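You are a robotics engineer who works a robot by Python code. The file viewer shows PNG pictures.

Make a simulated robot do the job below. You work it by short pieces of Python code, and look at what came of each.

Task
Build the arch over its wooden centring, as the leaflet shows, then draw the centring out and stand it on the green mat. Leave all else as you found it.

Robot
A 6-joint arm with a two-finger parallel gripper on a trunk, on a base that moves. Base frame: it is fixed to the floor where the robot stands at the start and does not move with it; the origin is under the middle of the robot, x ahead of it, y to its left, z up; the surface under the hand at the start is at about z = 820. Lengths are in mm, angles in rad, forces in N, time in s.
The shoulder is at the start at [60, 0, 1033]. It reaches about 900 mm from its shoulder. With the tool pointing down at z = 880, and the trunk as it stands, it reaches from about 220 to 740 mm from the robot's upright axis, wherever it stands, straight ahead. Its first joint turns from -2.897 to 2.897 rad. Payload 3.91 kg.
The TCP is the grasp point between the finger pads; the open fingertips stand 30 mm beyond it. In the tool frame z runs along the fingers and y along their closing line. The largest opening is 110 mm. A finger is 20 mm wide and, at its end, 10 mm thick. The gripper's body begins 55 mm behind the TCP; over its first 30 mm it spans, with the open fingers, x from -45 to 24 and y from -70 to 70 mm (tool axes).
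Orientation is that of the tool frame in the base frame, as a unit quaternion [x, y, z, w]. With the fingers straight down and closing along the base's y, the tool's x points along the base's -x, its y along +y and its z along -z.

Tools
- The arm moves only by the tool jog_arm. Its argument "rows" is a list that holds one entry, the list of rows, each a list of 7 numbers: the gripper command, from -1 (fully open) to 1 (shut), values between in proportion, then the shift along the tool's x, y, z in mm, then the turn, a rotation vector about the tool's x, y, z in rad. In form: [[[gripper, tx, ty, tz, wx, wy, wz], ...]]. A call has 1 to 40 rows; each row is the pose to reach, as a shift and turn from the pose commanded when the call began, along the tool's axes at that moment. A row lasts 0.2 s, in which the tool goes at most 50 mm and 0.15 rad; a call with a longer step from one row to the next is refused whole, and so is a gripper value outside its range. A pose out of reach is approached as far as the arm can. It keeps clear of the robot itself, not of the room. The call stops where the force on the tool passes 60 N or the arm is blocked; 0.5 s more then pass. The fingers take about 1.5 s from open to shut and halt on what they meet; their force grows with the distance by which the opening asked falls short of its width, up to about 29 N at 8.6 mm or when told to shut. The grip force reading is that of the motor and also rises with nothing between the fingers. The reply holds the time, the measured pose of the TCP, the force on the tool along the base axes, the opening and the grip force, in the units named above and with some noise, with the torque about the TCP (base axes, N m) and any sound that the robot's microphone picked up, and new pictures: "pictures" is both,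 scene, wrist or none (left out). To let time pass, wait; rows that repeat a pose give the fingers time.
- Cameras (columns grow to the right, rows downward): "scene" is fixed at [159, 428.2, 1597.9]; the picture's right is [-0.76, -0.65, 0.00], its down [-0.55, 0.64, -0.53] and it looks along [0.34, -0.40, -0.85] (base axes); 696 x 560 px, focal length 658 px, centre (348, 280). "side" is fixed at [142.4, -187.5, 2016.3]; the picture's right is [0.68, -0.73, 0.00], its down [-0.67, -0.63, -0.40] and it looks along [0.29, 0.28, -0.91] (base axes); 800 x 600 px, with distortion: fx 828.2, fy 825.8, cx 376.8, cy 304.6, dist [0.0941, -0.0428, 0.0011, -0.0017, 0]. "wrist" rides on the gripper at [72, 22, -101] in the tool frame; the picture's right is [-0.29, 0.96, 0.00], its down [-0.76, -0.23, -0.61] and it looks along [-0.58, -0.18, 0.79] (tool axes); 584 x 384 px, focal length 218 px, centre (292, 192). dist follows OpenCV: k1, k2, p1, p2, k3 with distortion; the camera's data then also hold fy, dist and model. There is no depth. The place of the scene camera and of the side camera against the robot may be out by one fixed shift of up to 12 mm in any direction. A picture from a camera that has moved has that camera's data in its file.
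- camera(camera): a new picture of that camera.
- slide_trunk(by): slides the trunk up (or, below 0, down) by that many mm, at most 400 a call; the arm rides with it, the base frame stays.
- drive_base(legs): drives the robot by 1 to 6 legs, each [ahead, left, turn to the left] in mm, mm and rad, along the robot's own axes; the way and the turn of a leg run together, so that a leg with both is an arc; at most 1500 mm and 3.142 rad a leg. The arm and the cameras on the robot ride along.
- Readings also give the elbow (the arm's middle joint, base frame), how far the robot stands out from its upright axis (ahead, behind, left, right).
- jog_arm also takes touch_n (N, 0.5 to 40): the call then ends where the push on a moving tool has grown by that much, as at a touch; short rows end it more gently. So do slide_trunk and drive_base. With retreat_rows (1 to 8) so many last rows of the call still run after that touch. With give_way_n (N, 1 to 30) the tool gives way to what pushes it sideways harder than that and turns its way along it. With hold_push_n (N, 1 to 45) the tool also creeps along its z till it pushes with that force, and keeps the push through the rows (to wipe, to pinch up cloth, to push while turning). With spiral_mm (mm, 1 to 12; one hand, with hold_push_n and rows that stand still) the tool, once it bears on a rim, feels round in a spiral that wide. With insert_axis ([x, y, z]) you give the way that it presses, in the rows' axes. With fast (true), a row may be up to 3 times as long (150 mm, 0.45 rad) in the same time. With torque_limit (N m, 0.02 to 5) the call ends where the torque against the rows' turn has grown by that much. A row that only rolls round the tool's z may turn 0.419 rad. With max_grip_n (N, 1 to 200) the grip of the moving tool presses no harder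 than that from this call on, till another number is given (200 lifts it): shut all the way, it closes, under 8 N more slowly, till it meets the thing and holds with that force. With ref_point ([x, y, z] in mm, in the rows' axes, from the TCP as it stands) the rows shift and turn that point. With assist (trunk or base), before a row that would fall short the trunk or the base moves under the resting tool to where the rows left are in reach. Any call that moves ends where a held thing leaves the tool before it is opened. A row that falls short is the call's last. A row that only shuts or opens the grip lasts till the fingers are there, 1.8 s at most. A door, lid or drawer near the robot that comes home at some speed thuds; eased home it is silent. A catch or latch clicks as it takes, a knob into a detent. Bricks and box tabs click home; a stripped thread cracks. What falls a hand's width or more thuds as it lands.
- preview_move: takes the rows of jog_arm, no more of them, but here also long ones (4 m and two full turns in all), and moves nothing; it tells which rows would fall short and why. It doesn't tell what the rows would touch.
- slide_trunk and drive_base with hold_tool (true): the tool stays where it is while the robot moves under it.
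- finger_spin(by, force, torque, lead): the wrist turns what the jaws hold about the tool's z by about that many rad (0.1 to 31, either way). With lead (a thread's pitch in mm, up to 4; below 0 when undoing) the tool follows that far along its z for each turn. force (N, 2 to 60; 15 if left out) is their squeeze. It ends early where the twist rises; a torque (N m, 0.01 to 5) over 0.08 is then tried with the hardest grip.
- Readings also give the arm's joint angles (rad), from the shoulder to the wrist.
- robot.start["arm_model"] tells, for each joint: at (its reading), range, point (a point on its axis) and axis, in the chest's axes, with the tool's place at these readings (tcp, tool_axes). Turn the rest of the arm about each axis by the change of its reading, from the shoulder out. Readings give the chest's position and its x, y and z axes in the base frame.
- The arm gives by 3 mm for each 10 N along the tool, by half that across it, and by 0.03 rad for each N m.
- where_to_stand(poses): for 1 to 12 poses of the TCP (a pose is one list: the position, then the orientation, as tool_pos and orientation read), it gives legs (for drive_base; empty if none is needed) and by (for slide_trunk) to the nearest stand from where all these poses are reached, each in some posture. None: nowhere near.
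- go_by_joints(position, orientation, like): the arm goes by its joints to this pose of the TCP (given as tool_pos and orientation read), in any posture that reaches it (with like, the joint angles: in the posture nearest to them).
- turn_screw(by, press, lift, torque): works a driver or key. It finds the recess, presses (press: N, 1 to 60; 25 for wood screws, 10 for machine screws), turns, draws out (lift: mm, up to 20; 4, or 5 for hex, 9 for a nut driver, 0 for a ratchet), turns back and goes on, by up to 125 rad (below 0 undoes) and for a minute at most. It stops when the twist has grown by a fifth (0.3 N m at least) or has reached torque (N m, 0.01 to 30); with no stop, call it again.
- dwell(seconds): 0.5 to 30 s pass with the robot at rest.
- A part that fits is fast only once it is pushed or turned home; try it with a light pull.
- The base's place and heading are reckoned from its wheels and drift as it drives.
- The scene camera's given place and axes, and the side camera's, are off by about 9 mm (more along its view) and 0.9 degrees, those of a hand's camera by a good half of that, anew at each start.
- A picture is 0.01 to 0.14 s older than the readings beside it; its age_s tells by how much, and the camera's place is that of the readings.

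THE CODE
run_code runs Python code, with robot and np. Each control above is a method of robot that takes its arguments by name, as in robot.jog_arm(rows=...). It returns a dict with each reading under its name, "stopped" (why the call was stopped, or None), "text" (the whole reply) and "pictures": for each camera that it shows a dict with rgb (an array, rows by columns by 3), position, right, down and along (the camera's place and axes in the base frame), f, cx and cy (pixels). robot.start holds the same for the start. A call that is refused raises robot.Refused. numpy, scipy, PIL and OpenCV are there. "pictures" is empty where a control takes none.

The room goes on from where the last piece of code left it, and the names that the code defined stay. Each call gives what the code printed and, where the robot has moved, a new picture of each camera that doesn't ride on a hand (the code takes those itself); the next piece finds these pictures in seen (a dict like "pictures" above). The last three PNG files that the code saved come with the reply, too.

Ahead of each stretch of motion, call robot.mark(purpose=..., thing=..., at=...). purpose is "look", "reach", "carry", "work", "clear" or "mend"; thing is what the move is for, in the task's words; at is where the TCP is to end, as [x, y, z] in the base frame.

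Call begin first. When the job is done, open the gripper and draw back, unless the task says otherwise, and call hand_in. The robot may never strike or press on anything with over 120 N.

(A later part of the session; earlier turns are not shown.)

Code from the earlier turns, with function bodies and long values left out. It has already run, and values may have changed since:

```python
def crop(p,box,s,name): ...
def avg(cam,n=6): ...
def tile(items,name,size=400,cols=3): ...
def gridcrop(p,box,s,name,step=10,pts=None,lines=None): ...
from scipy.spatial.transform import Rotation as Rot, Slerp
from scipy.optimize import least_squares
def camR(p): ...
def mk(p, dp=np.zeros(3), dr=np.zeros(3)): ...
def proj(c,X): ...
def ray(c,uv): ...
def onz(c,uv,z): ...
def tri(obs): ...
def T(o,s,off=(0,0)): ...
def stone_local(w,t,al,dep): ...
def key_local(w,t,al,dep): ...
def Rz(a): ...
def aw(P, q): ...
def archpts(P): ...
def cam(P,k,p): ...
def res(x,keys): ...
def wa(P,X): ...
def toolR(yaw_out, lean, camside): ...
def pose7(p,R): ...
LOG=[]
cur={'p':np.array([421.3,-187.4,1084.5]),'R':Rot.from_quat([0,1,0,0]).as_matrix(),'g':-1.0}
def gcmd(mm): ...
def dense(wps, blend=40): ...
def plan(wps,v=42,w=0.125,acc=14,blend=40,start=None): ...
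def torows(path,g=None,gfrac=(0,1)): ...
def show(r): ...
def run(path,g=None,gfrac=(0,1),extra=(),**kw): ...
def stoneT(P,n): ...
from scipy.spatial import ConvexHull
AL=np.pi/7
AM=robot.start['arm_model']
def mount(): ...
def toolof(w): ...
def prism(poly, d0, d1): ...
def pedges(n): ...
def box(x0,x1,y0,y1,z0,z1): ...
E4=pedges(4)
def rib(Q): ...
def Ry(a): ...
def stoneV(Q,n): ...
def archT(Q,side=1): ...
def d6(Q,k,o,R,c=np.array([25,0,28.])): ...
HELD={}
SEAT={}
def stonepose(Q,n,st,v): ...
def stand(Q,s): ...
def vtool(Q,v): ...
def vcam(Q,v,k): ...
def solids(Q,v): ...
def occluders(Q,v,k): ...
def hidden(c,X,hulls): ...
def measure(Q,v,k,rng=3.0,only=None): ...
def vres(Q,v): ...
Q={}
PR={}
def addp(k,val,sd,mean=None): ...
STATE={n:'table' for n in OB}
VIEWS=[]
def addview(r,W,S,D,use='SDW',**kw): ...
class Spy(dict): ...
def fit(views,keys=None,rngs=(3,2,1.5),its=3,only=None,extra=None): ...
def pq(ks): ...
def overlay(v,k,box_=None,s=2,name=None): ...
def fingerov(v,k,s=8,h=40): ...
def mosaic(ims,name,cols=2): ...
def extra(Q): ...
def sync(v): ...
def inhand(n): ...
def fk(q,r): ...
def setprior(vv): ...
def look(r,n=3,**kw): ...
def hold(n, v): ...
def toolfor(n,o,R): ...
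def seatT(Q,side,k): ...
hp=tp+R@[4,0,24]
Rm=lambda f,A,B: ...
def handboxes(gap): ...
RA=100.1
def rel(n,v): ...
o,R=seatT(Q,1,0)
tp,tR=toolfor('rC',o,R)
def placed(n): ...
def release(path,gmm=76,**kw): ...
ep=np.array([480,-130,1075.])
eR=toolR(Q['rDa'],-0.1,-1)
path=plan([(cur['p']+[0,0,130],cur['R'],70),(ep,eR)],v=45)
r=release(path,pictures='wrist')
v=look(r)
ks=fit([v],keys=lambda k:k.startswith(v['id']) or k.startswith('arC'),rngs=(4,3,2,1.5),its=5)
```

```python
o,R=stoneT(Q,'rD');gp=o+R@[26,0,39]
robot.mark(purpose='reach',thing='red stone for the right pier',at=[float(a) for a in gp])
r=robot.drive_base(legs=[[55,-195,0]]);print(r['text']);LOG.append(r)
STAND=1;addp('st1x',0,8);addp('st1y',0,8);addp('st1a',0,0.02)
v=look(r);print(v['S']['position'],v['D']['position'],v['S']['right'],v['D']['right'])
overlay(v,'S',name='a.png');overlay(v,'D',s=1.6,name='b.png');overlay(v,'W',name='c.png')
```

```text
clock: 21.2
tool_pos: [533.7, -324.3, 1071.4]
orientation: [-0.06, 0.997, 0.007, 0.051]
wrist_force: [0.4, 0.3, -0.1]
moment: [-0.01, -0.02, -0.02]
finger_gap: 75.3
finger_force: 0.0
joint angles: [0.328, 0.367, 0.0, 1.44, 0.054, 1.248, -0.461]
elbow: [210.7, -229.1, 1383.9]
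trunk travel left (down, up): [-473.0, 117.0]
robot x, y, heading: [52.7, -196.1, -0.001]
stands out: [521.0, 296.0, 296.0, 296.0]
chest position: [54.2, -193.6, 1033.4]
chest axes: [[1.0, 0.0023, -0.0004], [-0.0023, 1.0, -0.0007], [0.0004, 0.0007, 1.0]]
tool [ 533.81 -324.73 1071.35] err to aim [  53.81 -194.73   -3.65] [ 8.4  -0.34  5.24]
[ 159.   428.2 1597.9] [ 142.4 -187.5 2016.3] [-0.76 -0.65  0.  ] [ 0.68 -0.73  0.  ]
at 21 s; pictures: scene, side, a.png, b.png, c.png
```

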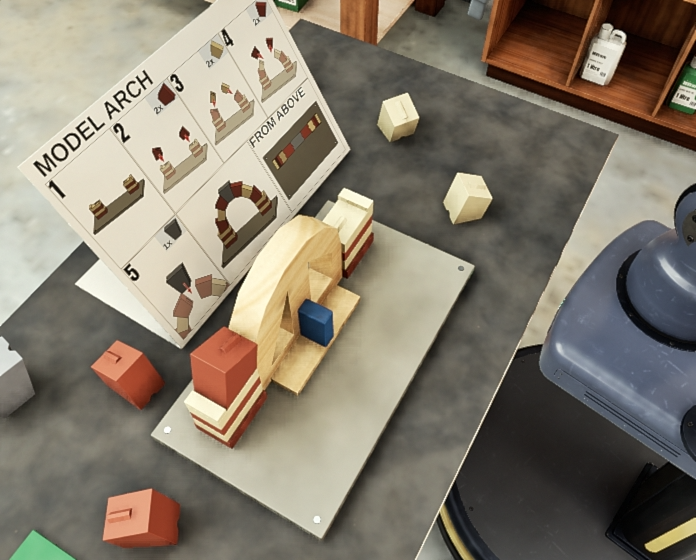

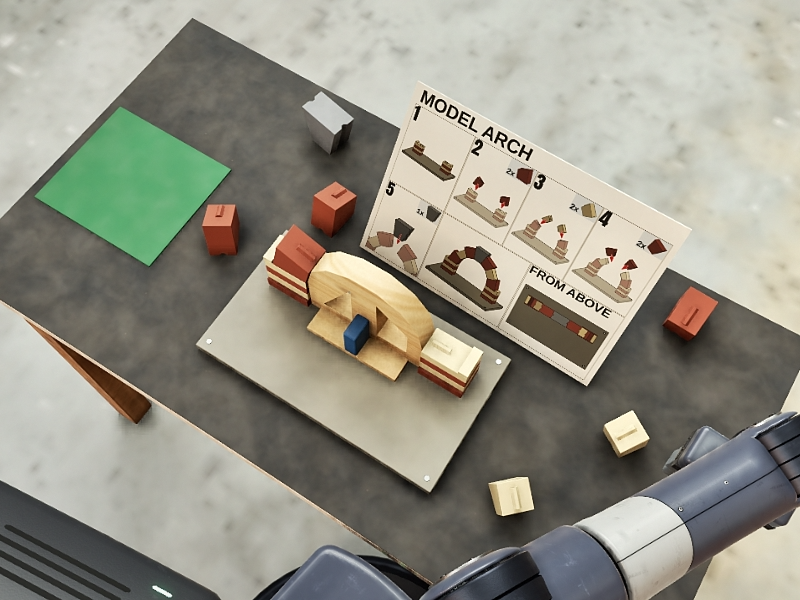

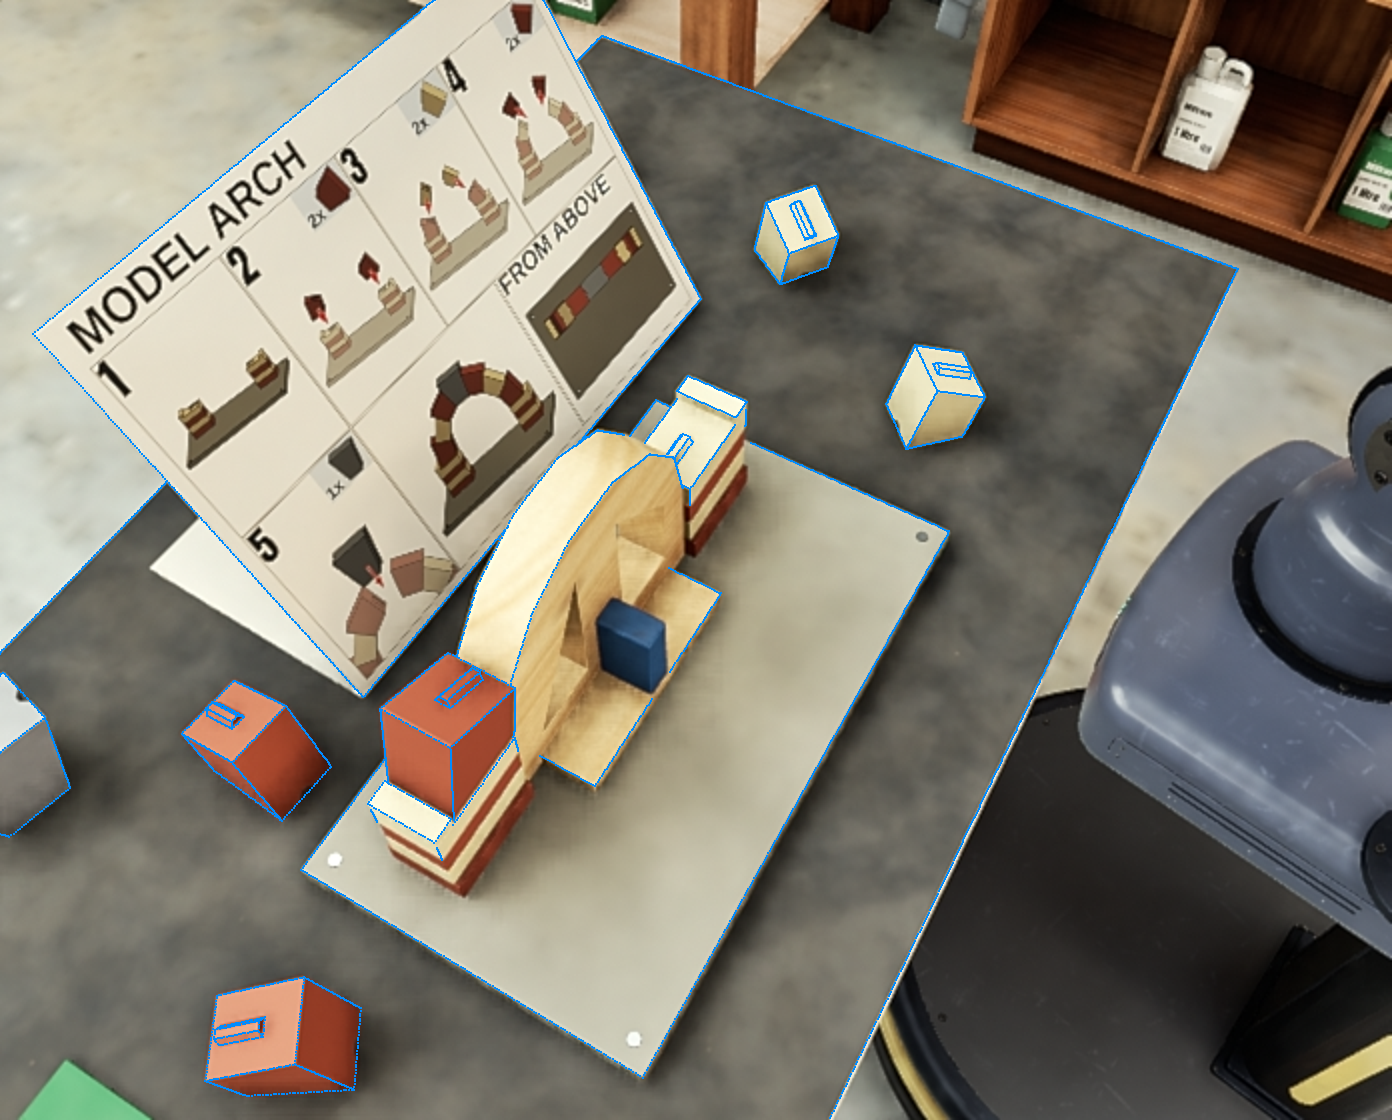

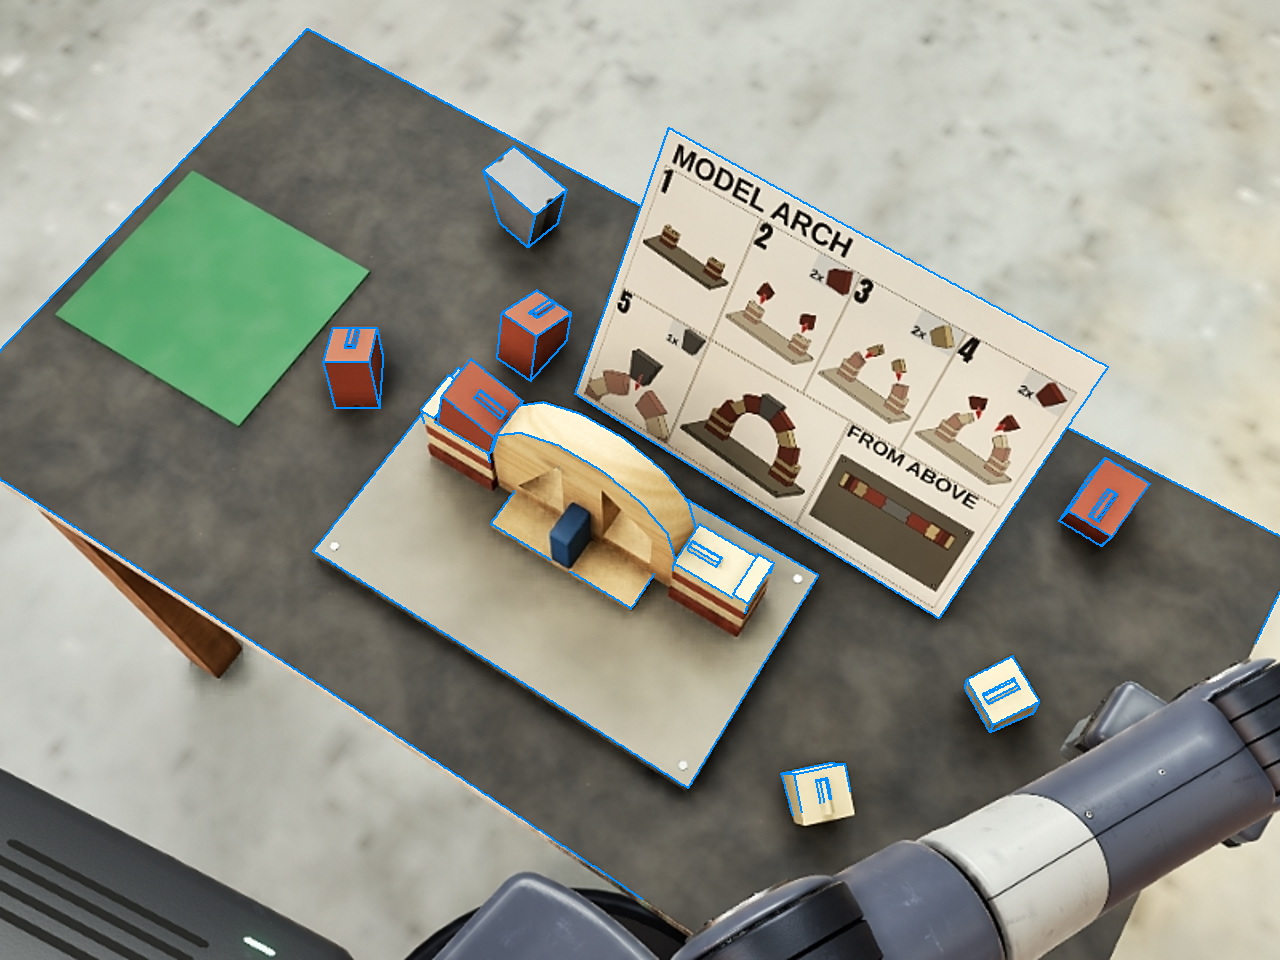

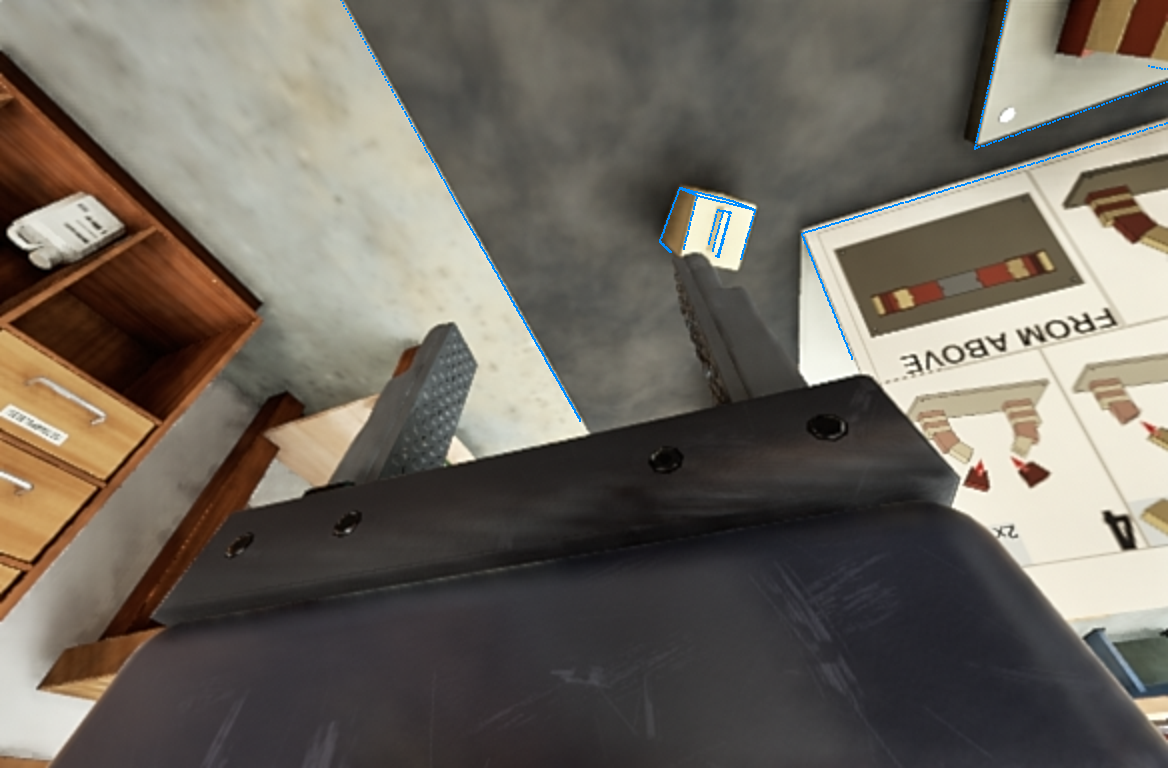

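```python
def vcam(Q,v,k):
    c=cam(Q,k,v[k])
    if k=='W':
        p0,R0=toolof(v['W']);p,R=vtool(Q,v);c['c']=p+R@R0.T@(c['c']-p0);c['R']=R@R0.T@c['R']
    return c
v['use']='W'
ks=fit([v],keys=lambda k:k.startswith(v['id']) or k.startswith('st1'),rngs=(4,3,2,1.5),its=5);pq(ks);sync(v)
from scipy.spatial import cKDTree
def surf(V,step=4):
    h=ConvexHull(V);o=[]
    for s in h.simplices:
        a,b,c=V[s];n=int(max(np.linalg.norm(a-b),np.linalg.norm(a-c),np.linalg.norm(b-c))/step)+1
        i,j=np.meshgrid(np.arange(n+1),np.arange(n+1));m=i+j<=n;o.append(a+np.outer(i[m]/n,b-a)+np.outer(j[m]/n,c-a))
    return np.concatenate(o)
def ik(p,R,q0,r):
    idx=[0,1,3,4,5,6]
    def f(x):
        q=np.zeros(7);q[idx]=x;a,B=fk(q,r);return np.r_[(a-p)/200,Rot.from_matrix(B@R.T).as_rotvec()]
    s=least_squares(f,np.array(q0)[idx]);q=np.zeros(7);q[idx]=s.x;return q,np.abs(s.fun).max()
def jpts(q,r):
    R=np.eye(3);t=np.zeros(3);o=[]
    for i in range(7):
        a=np.array(AM['axis'][i]);p=np.array(AM['point'][i]);o.append(R@p+t)
        if not a.any(): continue
        Ri=Rot.from_rotvec(a/np.linalg.norm(a)*(q[i]-AM['at'][i])).as_matrix();t=t+R@(p-Ri@p);R=R@Ri
    return np.array(r['chest position'])+np.array(o)@np.array(r['chest axes'])
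def check(path,gap,held=None,skip=(),heldpts=None,verbose=False,cent=True):
    vv=dict(VIEWS[-1]);vv['st']={n:s for n,s in STATE.items() if n!=held and s[0]!='h'};vv['cent']=cent
    S=solids(Q,vv);names=[];pts=[]
    for n,(V,E) in S.items():
        if n=='table' or n in skip or n[:-3] in skip: continue
        s=surf(V,5 if n in('leaf','plate') else 2.5);pts.append(s);names+=[n]*len(s)
    tr=cKDTree(np.concatenate(pts));g=gap/2
    parts={'fingers':np.concatenate([surf(b,3) for b in (box(-10,10,g,g+10,10,30),box(-10,10,-g-10,-g,10,30),box(-10,10,g,g+15,-75,10),box(-10,10,-g-15,-g,-75,10))]),
      'body':np.concatenate([surf(b) for b in (box(-24,24,-58,58,-100,-55),box(-46,0,-20,20,-112,-70),box(-38,38,-38,38,-205,-100))]),'cam':surf(box(50,98,2,46,-138,-90))}
    if held: oh,Rh=inhand(held);parts['held']=surf(stoneV(Q,held)[0],3)@Rh.T+oh
    if heldpts is not None: parts['held']=heldpts
    r=LOG[-1];q=r['joint angles'];best={};qs=[];full=[];pp=(cur['p'],cur['R'])
    for p,R in path: full+=[((pp[0]+p)/2,Rm(.5,pp[1],R)),(p,R)];pp=(p,R)
    emax=0
    for i,(p,R) in enumerate(full):
        q,e=ik(p,R,q,r);qs.append(q);J=jpts(q,r);emax=max(emax,e)
        it=[(k,X@R.T+p,0) for k,X in parts.items()]+[('fore',np.linspace(J[3],J[5],30),np.linspace(58,42,30)),('upper',np.linspace(J[1],J[3],30),62)]
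        for k,X,rad in it:
            d,j=tr.query(X);d=d-rad;m=d.argmin();c=(round(float(d[m]),1),names[j[m]],i/2);zt=float((X[:,2]-rad).min()-Q['ztab'])
            if zt<c[0]: c=(round(zt,1),'table',i/2)
            if k not in best or c[0]<best[k][0]: best[k]=c
            if verbose and k in verbose and i%2: print(k,c,end=' ')
    qs=np.array(qs);print('\nrows',len(path),best,'ikerr %.4f'%emax,'\n qmin',qs.min(0),'qmax',qs.max(0),'max dq/row',2*np.abs(np.diff(qs,axis=0)).max(0))
    print(robot.preview_move(rows=[torows(path)])['text'])
U=Rz(Q['ayaw'])[:,1];Vv=Rz(Q['ayaw'])[:,0];Z=np.array([0,0,1.])
o,R=stoneT(Q,'rD');gp=o+R@[25,0,40];gR=toolR(Q['rDa'],-0.22,-1);hp=gp-gR[:,2]*68
path=plan([(hp-U*45-Vv*70+Z*35,gR,60),(hp,gR)],v=42)
check(path,76);check(path+plan([(gp,gR)],start=(hp,gR)),76)
```

```text
fit [('v6_', 118, 0.09)]
st1x 2.99±1.03; st1y -0.52±1.57; st1a -0.0001±0.0023; v6_0 -0.35±0.60; v6_1 0.74±0.60; v6_2 -1.25±0.36; v6_3 0.0010±0.0014; v6_4 -0.0002±0.0018; v6_5 0.0012±0.0020

rows 12 {'fingers': (23.2, 'rD', 11.5), 'body': (11.7, 'leaf', 11.5), 'cam': (21.2, 'leaf', 11.5), 'fore': (42.8, 'leaf', 11.5), 'upper': (154.1, 'table', 0.0)} ikerr 0.0000 
 qmin [ 0.    0.38  0.    0.51  0.03  1.1  -0.46] qmax [ 0.32  1.19  0.    1.43  0.06  1.24 -0.12] max dq/row [0.04 0.11 0.   0.15 0.01 0.04 0.04]
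every row is in reach

rows 17 {'fingers': (8.5, 'table', 16.5), 'body': (11.7, 'leaf', 11.5), 'cam': (19.8, 'leaf', 15.0), 'fore': (24.8, 'leaf', 16.5), 'upper': (154.1, 'table', 0.0)} ikerr 0.0000 
 qmin [ 0.    0.38  0.    0.42  0.03  1.1  -0.46] qmax [ 0.32  1.33  0.    1.43  0.06  1.24 -0.12] max dq/row [0.04 0.11 0.   0.15 0.01 0.04 0.04]
every row is in reach
at 21 s; pictures: scene, side
```

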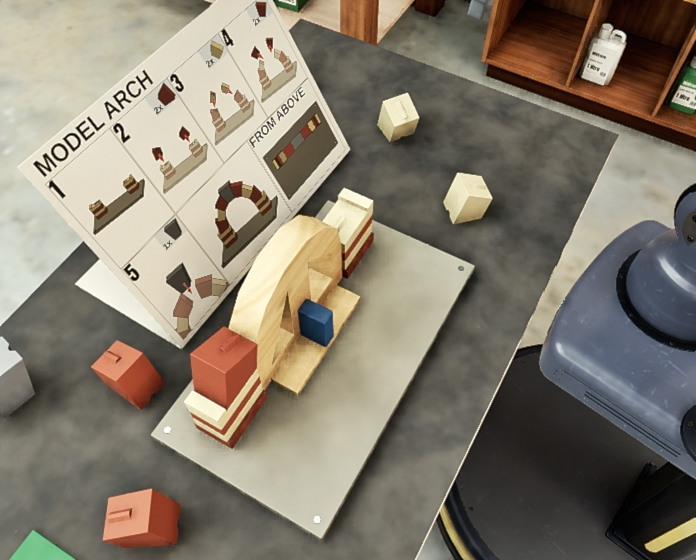

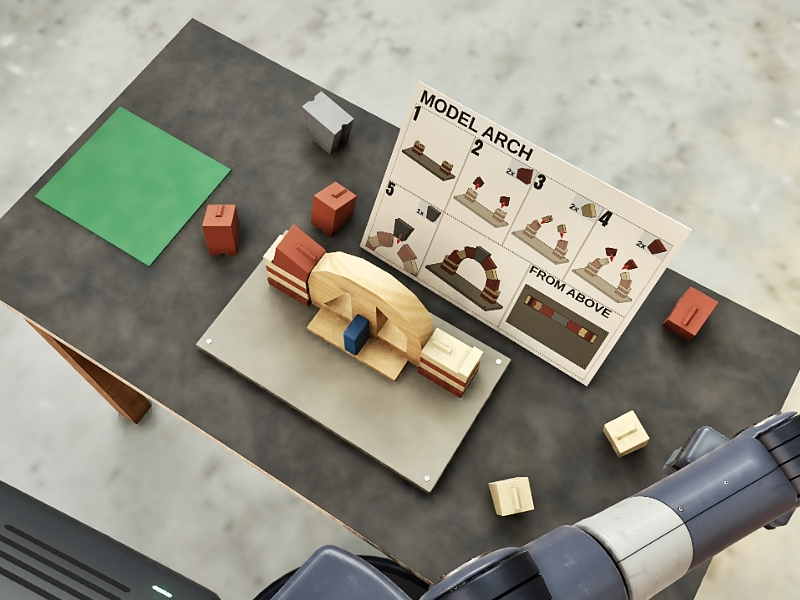

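```python
def handov(v,k,s=4,h=80):
    p,R=vtool(Q,v);c=vcam(Q,v,k);L=[]
    for b in (box(-24,24,-58,58,-100,-55),box(-46,0,-20,20,-112,-70),box(50,98,2,46,-138,-90)):
        uv=proj(c,b@R.T+p);L+=[(uv[i],uv[j]) for i,j in E4]
    m=proj(c,p+R@[20,0,-80])[0].astype(int)
    return gridcrop(v[k],(m[0]-h,m[1]-h,m[0]+h,m[1]+h),s,None,lines=L,step=0)
mosaic([handov(VIEWS[4],'S'),handov(VIEWS[4],'D'),handov(VIEWS[2],'S'),handov(VIEWS[5],'S')],'a.png')
c=vcam(Q,v,'W');p,R=vtool(Q,v)
for uv in [(435,187),(480,238),(116,256),(77,309)]:
    d=R.T@ray(c,uv);o_=R.T@(c['c']-p);print(o_+d*(24-o_[0])/d[0],o_+d*(20-o_[0])/d[0])
```

```text
[ 24.    53.79 -55.51] [ 20.    56.18 -51.24]
[ 24.    53.9  -73.03] [ 20.    56.3  -70.35]
[ 24.   -51.18 -55.51] [ 20.   -58.32 -51.23]
[ 24.   -50.59 -73.69] [ 20.   -57.68 -71.07]
at 21 s; pictures: a.png
```

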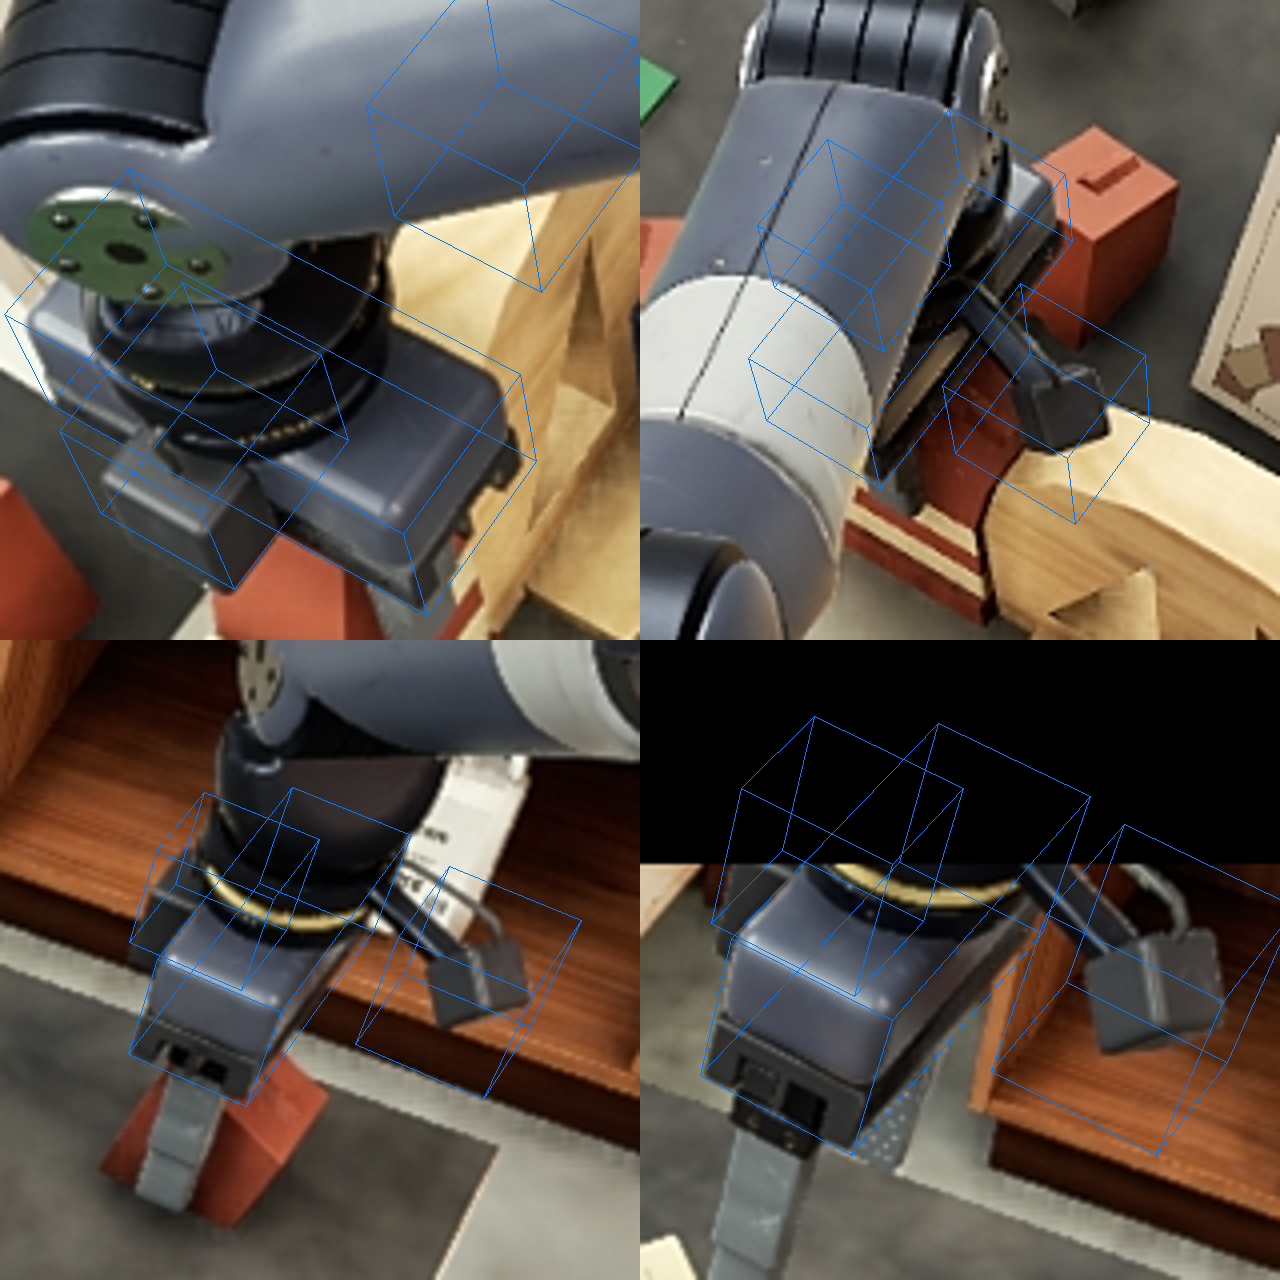

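```python
hp=gp-gR[:,2]*66-U*5
path=plan([(hp-U*42-Vv*65+Z*35,gR,60),(hp,gR)],v=40,acc=11)
robot.mark(purpose='reach',thing='red stone for the right pier',at=[float(a) for a in gp])
r=run(path,pictures='wrist');v=look(r)
ks=fit([v],keys=lambda k:k.startswith(v['id']) or k.startswith('st1'),rngs=(6,4,3,2),its=5);pq(ks)
ks=fit(VIEWS[5:],keys=lambda k:k[0]=='v' or k.startswith('st1') or k.startswith('rD'),rngs=(2,1.5),its=5);pq(ks)
print(vtool(Q,v)[0]-cur['p'])
overlay(v,'W',name='a.png')
```

```text
{'stopped': None, 'clock': 24.7, 'tool_pos': [813.3, -192.7, 922.2], 'orientation': [-0.056, 0.992, 0.006, 0.11], 'wrist_force': [-0.5, -0.6, 0.2], 'moment': [0.0, -0.01, 0.01], 'finger_gap': 75.3, 'finger_force': 0.0, 'joint angles': [0.009, 1.182, 0.0, 0.524, 0.028, 1.216, -0.127], 'chest position': [55.8, -194.5, 1032.8]}
tool [ 816.8  -193.97  922.47] err to aim [ 0.6  -0.49  0.62] [ 0.35  0.27 -2.36]
fit [('v7_', 1707, 0.09)]
st1x 1.37±0.80; st1y -0.45±2.14; st1a 0.0004±0.0025; v7_0 -0.22±0.59; v7_1 0.29±0.60; v7_2 -0.78±0.22; v7_3 0.0010±0.0011; v7_4 -0.0022±0.0015; v7_5 0.0013±0.0019
fit [('v5_', 1968, 0.1), ('v6_', 117, 0.09), ('v7_', 1708, 0.09)]
rDx 804.82±0.19; rDy -189.82±0.17; rDa 0.1176±0.0030; v5_0 -0.74±0.20; v5_1 0.62±0.19; v5_2 -1.12±0.15; v5_3 0.0005±0.0007; v5_4 -0.0010±0.0009; v5_5 0.0017±0.0005; st1x 1.84±0.63; st1y -0.91±1.29; st1a 0.0008±0.0016; v6_0 -0.80±0.49; v6_1 0.61±0.49; v6_2 -1.26±0.36; v6_3 0.0013±0.0013; v6_4 -0.0015±0.0017; v6_5 0.0021±0.0015; v7_0 0.24±0.48; v7_1 0.42±0.50; v7_2 -0.85±0.23; v7_3 0.0008±0.0012; v7_4 -0.0021±0.0016; v7_5 0.0013±0.0016
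[-0.85 -0.09  1.08]
at 25 s; pictures: scene, side, a.png
```

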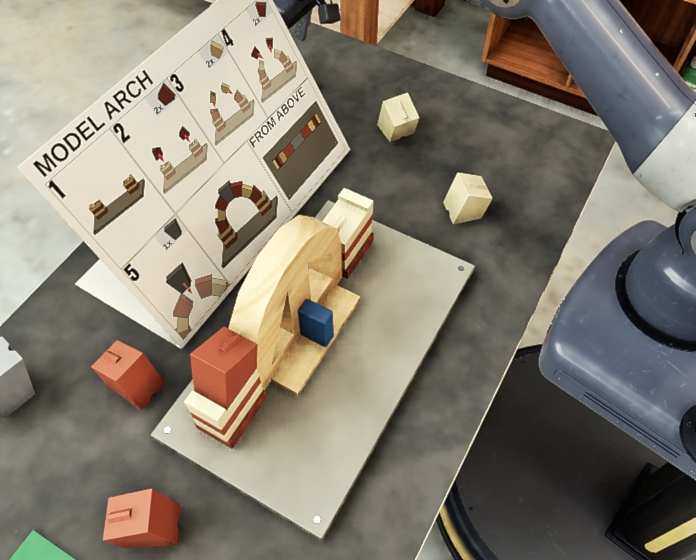

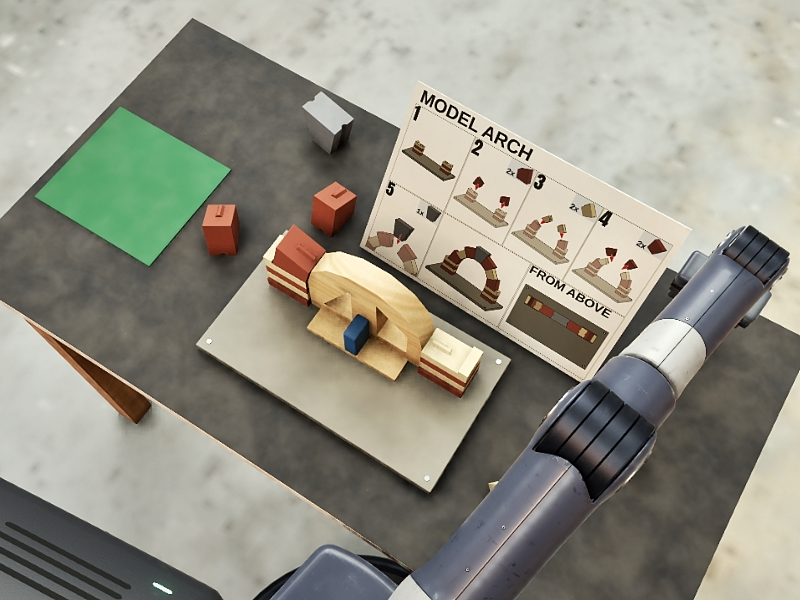

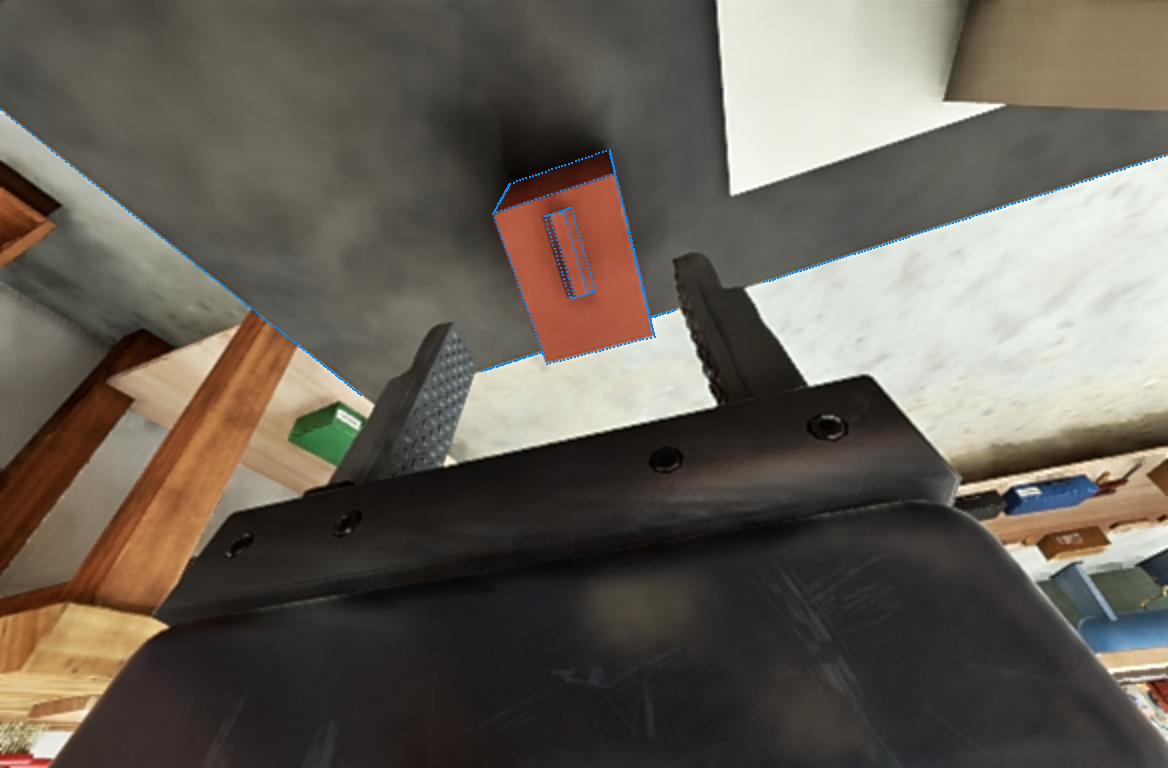

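```python
def vfit(v,more=(),rngs=(5,4,3,2,1.5)):
    ks=fit([v],keys=lambda k:k.startswith(v['id']) or any(k.startswith(m) for m in more),rngs=rngs,its=5);pq(ks)
sync(v);o,R=stoneT(Q,'rD');gp=o+R@[25,0,40];gR=toolR(Q['rDa'],-0.22,-1)
r=run(plan([(gp,gR)],v=26,acc=11),extra=[1],pictures='wrist');v=look(r);vfit(v);hold('rD',v);sync(v);PR['hrD_4']=(0,0.004)
SEAT['rD']=(-1,0);o,R=seatT(Q,-1,0);tp,tR=toolfor('rD',o,R);hp=tp+R@[4,0,24]
A=lambda v_,u,z:aw(Q,[v_,u,z])
print(wa(Q,cur['p']),wa(Q,hp))
path=plan([(cur['p']-Vv*8-U*8+Z*30,cur['R'],20),(A(200,-445,55),cur['R'],60),(A(50,-410,90),Rm(0.3,cur['R'],tR),100),(hp+R@[14,0,35],tR,40),(hp,tR)],v=44,acc=12)
check(path,45,'rD');check(path[:-3],45,'rD',verbose=['held','body','cam']);check(path+[(tp,tR)],45,'rD')
overlay(v,'W',name='a.png')
```

```text
{'stopped': None, 'clock': 27.2, 'tool_pos': [828.8, -185.9, 857.4], 'orientation': [-0.06, 0.992, 0.006, 0.108], 'wrist_force': [-0.5, -0.2, 0.3], 'moment': [0.01, -0.02, 0.0], 'finger_gap': 44.4, 'finger_force': 28.8, 'joint angles': [0.0, 1.323, 0.0, 0.436, 0.026, 1.166, -0.124], 'chest position': [55.8, -194.5, 1032.8]}
tool [ 831.12 -187.2   857.63] err to aim [ 1.47 -0.32  0.19] [-1.6   4.12  3.3 ]
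fit [('v8_', 1644, 0.1)]
v8_0 1.21±0.09; v8_1 0.70±0.08; v8_2 -0.11±0.19; v8_3 0.0007±0.0010; v8_4 -0.0037±0.0014; v8_5 0.0031±0.0015
in hand raw [33.36 -0.08 33.37] [  -1.09 1000.     -0.52]
[ 275.45 -401.61  -55.69] [   0.   -129.49   63.78]

rows 21 {'fingers': (10.9, 'table', 0.0), 'body': (29.2, 'leaf', 2.5), 'cam': (20.6, 'leaf', 0.0), 'held': (2.5, 'table', 0.0), 'fore': (25.5, 'leaf', 0.0), 'upper': (153.5, 'table', 0.0)} ikerr 0.0000 
 qmin [-0.61  0.47  0.    0.43 -0.24  0.96 -0.21] qmax [0.08 1.32 0.   1.52 0.05 1.28 2.08] max dq/row [0.08 0.12 0.   0.18 0.04 0.06 0.21]
every row is in reach
body (30.4, 'leaf', 0.5) cam (21.3, 'leaf', 0.5) held (5.1, 'table', 0.5) body (34.8, 'leaf', 1.5) cam (25.9, 'leaf', 1.5) held (20.4, 'table', 1.5) body (29.2, 'leaf', 2.5) cam (35.3, 'leaf', 2.5) held (42.9, 'table', 2.5) body (37.3, 'leaf', 3.5) cam (56.6, 'leaf', 3.5) held (70.8, 'table', 3.5) body (48.5, 'leaf', 4.5) cam (90.4, 'leaf', 4.5) held (83.4, 'leaf', 4.5) body (56.2, 'leaf', 5.5) cam (115.5, 'leaf', 5.5) held (83.4, 'leaf', 5.5) body (73.0, 'leaf', 6.5) cam (139.9, 'leaf', 6.5) held (75.4, 'cA', 6.5) body (95.8, 'leaf', 7.5) cam (166.3, 'leaf', 7.5) held (72.8, 'cA', 7.5) body (115.2, 'leaf', 8.5) cam (186.9, 'lip-1', 8.5) held (79.9, 'cA', 8.5) body (122.7, 'leaf', 9.5) cam (172.8, 'lip-1', 9.5) held (82.8, 'cA', 9.5) body (128.5, 'leaf', 10.5) cam (161.7, 'lip-1', 10.5) held (86.5, 'cArib', 10.5) body (133.2, 'leaf', 11.5) cam (154.2, 'lip-1', 11.5) held (93.0, 'leaf', 11.5) body (136.9, 'leaf', 12.5) cam (138.1, 'cent', 12.5) held (95.8, 'lip-1', 12.5) body (141.1, 'leaf', 13.5) cam (114.6, 'cent', 13.5) held (72.0, 'lip-1', 13.5) body (137.1, 'lip-1', 14.5) cam (97.2, 'cent', 14.5) held (54.4, 'lip-1', 14.5) body (120.7, 'cent', 15.5) cam (86.0, 'cent',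 15.5) held (48.8, 'lip-1', 15.5) body (101.5, 'cent', 16.5) cam (75.8, 'cent', 16.5) held (49.5, 'lip-1', 16.5) body (91.7, 'cent', 17.5) cam (69.8, 'cent', 17.5) held (46.9, 'cent', 17.5) 
rows 18 {'fingers': (10.9, 'table', 0.0), 'body': (29.2, 'leaf', 2.5), 'cam': (20.6, 'leaf', 0.0), 'held': (2.5, 'table', 0.0), 'fore': (25.5, 'leaf', 0.0), 'upper': (153.5, 'table', 0.0)} ikerr 0.0000 
 qmin [-0.54  0.47  0.    0.43 -0.24  0.96 -0.21] qmax [0.08 1.32 0.   1.52 0.05 1.28 2.  ] max dq/row [0.08 0.12 0.   0.18 0.04 0.06 0.21]
every row is in reach

rows 22 {'fingers': (8.3, 'ptop-1', 21.5), 'body': (28.8, 'cent', 21.5), 'cam': (9.7, 'cent', 21.5), 'held': (0.0, 'pier-1', 21.5), 'fore': (25.5, 'leaf', 0.0), 'upper': (153.5, 'table', 0.0)} ikerr 0.0000 
 qmin [-0.61  0.47  0.    0.43 -0.24  0.96 -0.21] qmax [0.08 1.32 0.   1.52 0.05 1.28 2.1 ] max dq/row [0.08 0.12 0.   0.18 0.04 0.06 0.21]
every row is in reach
at 27 s; pictures: scene, side, a.png
```

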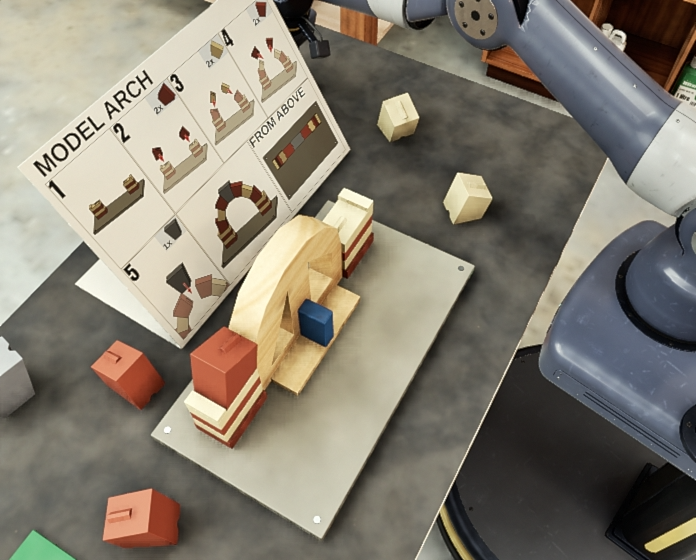

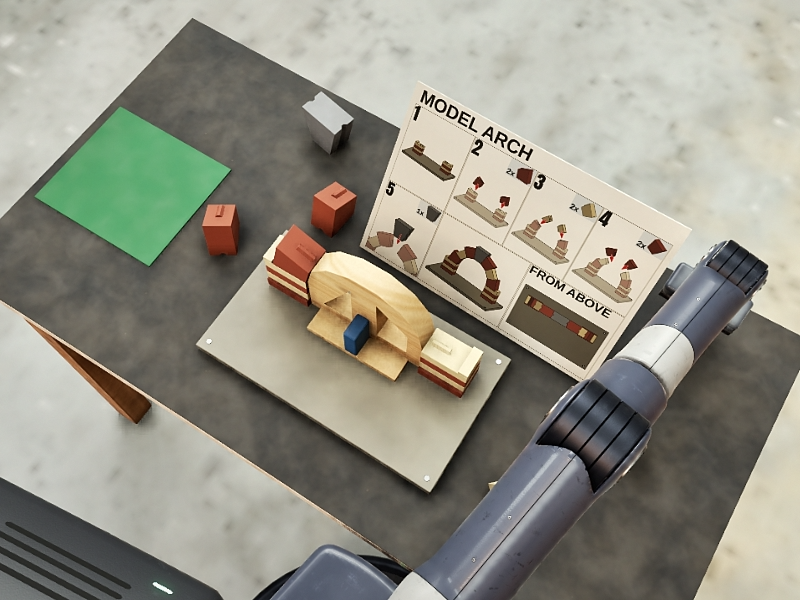

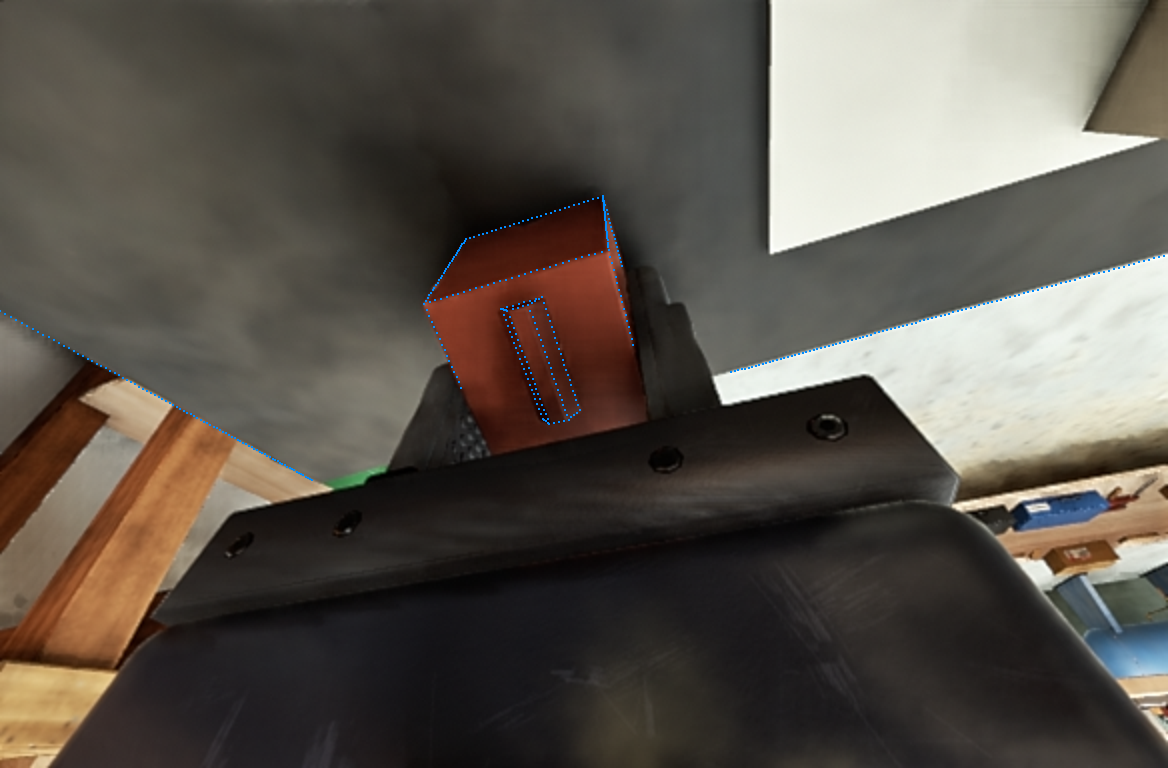

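```python
robot.mark(purpose='carry',thing='red stone onto the right pier',at=[float(a) for a in tp])
r=run(path,pictures='wrist');v=look(r);vfit(v,['hrD'],rngs=(7,5,4,3,2))
ks=fit(VIEWS,rngs=(1.5,),its=6,extra=extra);pq([k for k in ks if k[0]!='v']);rel('rD',v);rel('rC',v)
overlay(v,'W',name='a.png');overlay(v,'S',(250,100,450,300),5,name='b.png')
```

```text
{'stopped': None, 'clock': 32.4, 'tool_pos': [507.9, 30.2, 975.3], 'orientation': [0.635, 0.765, -0.069, 0.086], 'wrist_force': [0.1, -0.5, -0.5], 'moment': [0.01, -0.02, -0.01], 'finger_gap': 44.4, 'finger_force': 29.3, 'joint angles': [-0.607, 0.595, 0.0, 1.429, -0.216, 1.211, 2.08], 'chest position': [54.4, -193.1, 1032.3]}
tool [509.23  29.97 975.62] err to aim [-0.39 -0.73 -1.05] [-1.3  -4.8   4.47]
fit [('v9_', 1652, 0.11)]
hrD_0 -0.03±0.11; hrD_1 -0.14±0.09; hrD_2 0.09±0.21; hrD_3 -0.0008±0.0024; hrD_4 0.0020±0.0021; hrD_5 0.0038±0.0027; v9_0 2.22±0.11; v9_1 1.29±0.08; v9_2 -0.61±0.17; v9_3 0.0008±0.0005; v9_4 -0.0021±0.0010; v9_5 0.0029±0.0012
fit [('v0_', 2001, 0.09), ('v1_', 1994, 0.09), ('v2_', 1840, 0.09), ('v3_', 1527, 0.1), ('v4_', 1439, 0.11), ('v5_', 1968, 0.1), ('v6_', 117, 0.1), ('v7_', 1708, 0.09), ('v8_', 1644, 0.09), ('v9_', 1652, 0.1)]
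S0 -4.70±0.59; S1 1.16±0.44; S2 -2.04±0.79; S3 0.0120±0.0003; S4 0.0058±0.0006; S5 0.0037±0.0008; biasS 0.59±0.04; D0 -2.66±0.62; D1 3.91±0.53; D2 -7.53±1.01; D3 0.0032±0.0003; D4 -0.0037±0.0005; D5 0.0014±0.0009; biasD 0.09±0.03; W0 6.33±0.21; W1 2.32±0.29; W2 -0.12±0.42; W3 -0.0023±0.0008; W4 -0.0023±0.0009; W5 -0.0008±0.0009; biasW 0.52±0.05; ax 486.05±0.36; ay 157.56±0.36; zt 913.14±0.51; Ri 100.71±0.11; li 160.82±0.16; lo 176.30±0.17; lh 8.24±0.14; pd 44.69±0.08; ztab 817.72±0.51; zp 832.62±0.52; plu 209.83±0.20; plvf 69.39±0.12; plvn -169.88±0.17; ayaw 0.1825±0.0010; rAx 618.11±0.51; rAy 345.80±0.53; rAa -3.0448±0.0016; rBx 461.22±0.55; rBy 464.95±0.56; rBa -2.3856±0.0016; Kx 699.14±0.61; Ky 455.61±0.64; Ka 1.5349±0.0022; cAx 595.09±0.43; cAy -223.24±0.39; cAa -0.4097±0.0030; cBx 420.33±0.35; cBy -180.16±0.32; cBa 0.9653±0.0020; rCx 389.18±0.45; rCy -369.86±0.40; rCa 0.1038±0.0023; rDx 804.41±0.55; rDy -190.19±0.52; rDa 0.1164±0.0022; R 98.66±0.19; tr 59.69±0.08; tc 44.70±0.08; tK 77.18±0.15; sd 44.57±0.05; rb0 6.00±1.00; rb1 36.00±1.00; rbh 4.00±1.00; rbt 5.00±1.00; rbw 10.00±1.00; Rc 99.03±0.13; cz 0.34±0.21; cd 35.62±0.06; cu 0.04±0.05; cv -0.02±0.07; cyaw 0.0009±0.0005; fu 79.88±0.09; fv 58.32±0.10; fh 10.42±0.17; tyaw 0.0004±0.0002; lyaw -0.0386±0.0003; tu0 -579.21±0.52; tv0 -269.25±0.26; tu1 619.64±0.60; tv1 348.54±0.35; lu0 -321.50±0.31; lu1 99.89±0.12; lv0 109.18±0.17; lv1 261.41±0.29; lz0 -90.58±0.27; lz1 169.66±0.29; hrC_0 -0.38±0.27; hrC_1 -0.09±0.21; hrC_2 0.71±0.48; hrC_3 -0.0023±0.0023; hrC_4 0.0053±0.0021; hrC_5 0.0021±0.0021; arC_0 -0.38±0.14; arC_1 -0.99±0.13; arC_2 -0.64±0.26; arC_3 -0.0030±0.0031; arC_4 0.0160±0.0027; arC_5 -0.0004±0.0025; st1x 1.93±0.53; st1y 0.92±0.99; st1a -0.0014±0.0013; hrD_0 -0.48±0.32; hrD_1 -0.15±0.21; hrD_2 0.33±0.45; hrD_3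 -0.0005±0.0024; hrD_4 0.0017±0.0022; hrD_5 0.0032±0.0028
rD from seat (out, across, up) [ 2.46  0.25 22.99] mrad [3.74 0.19 6.33]
rC from seat (out, across, up) [-0.83 -1.07 -0.71] mrad [-3.05 16.03 -0.39]
at 32 s; pictures: scene, side, a.png, b.png
```

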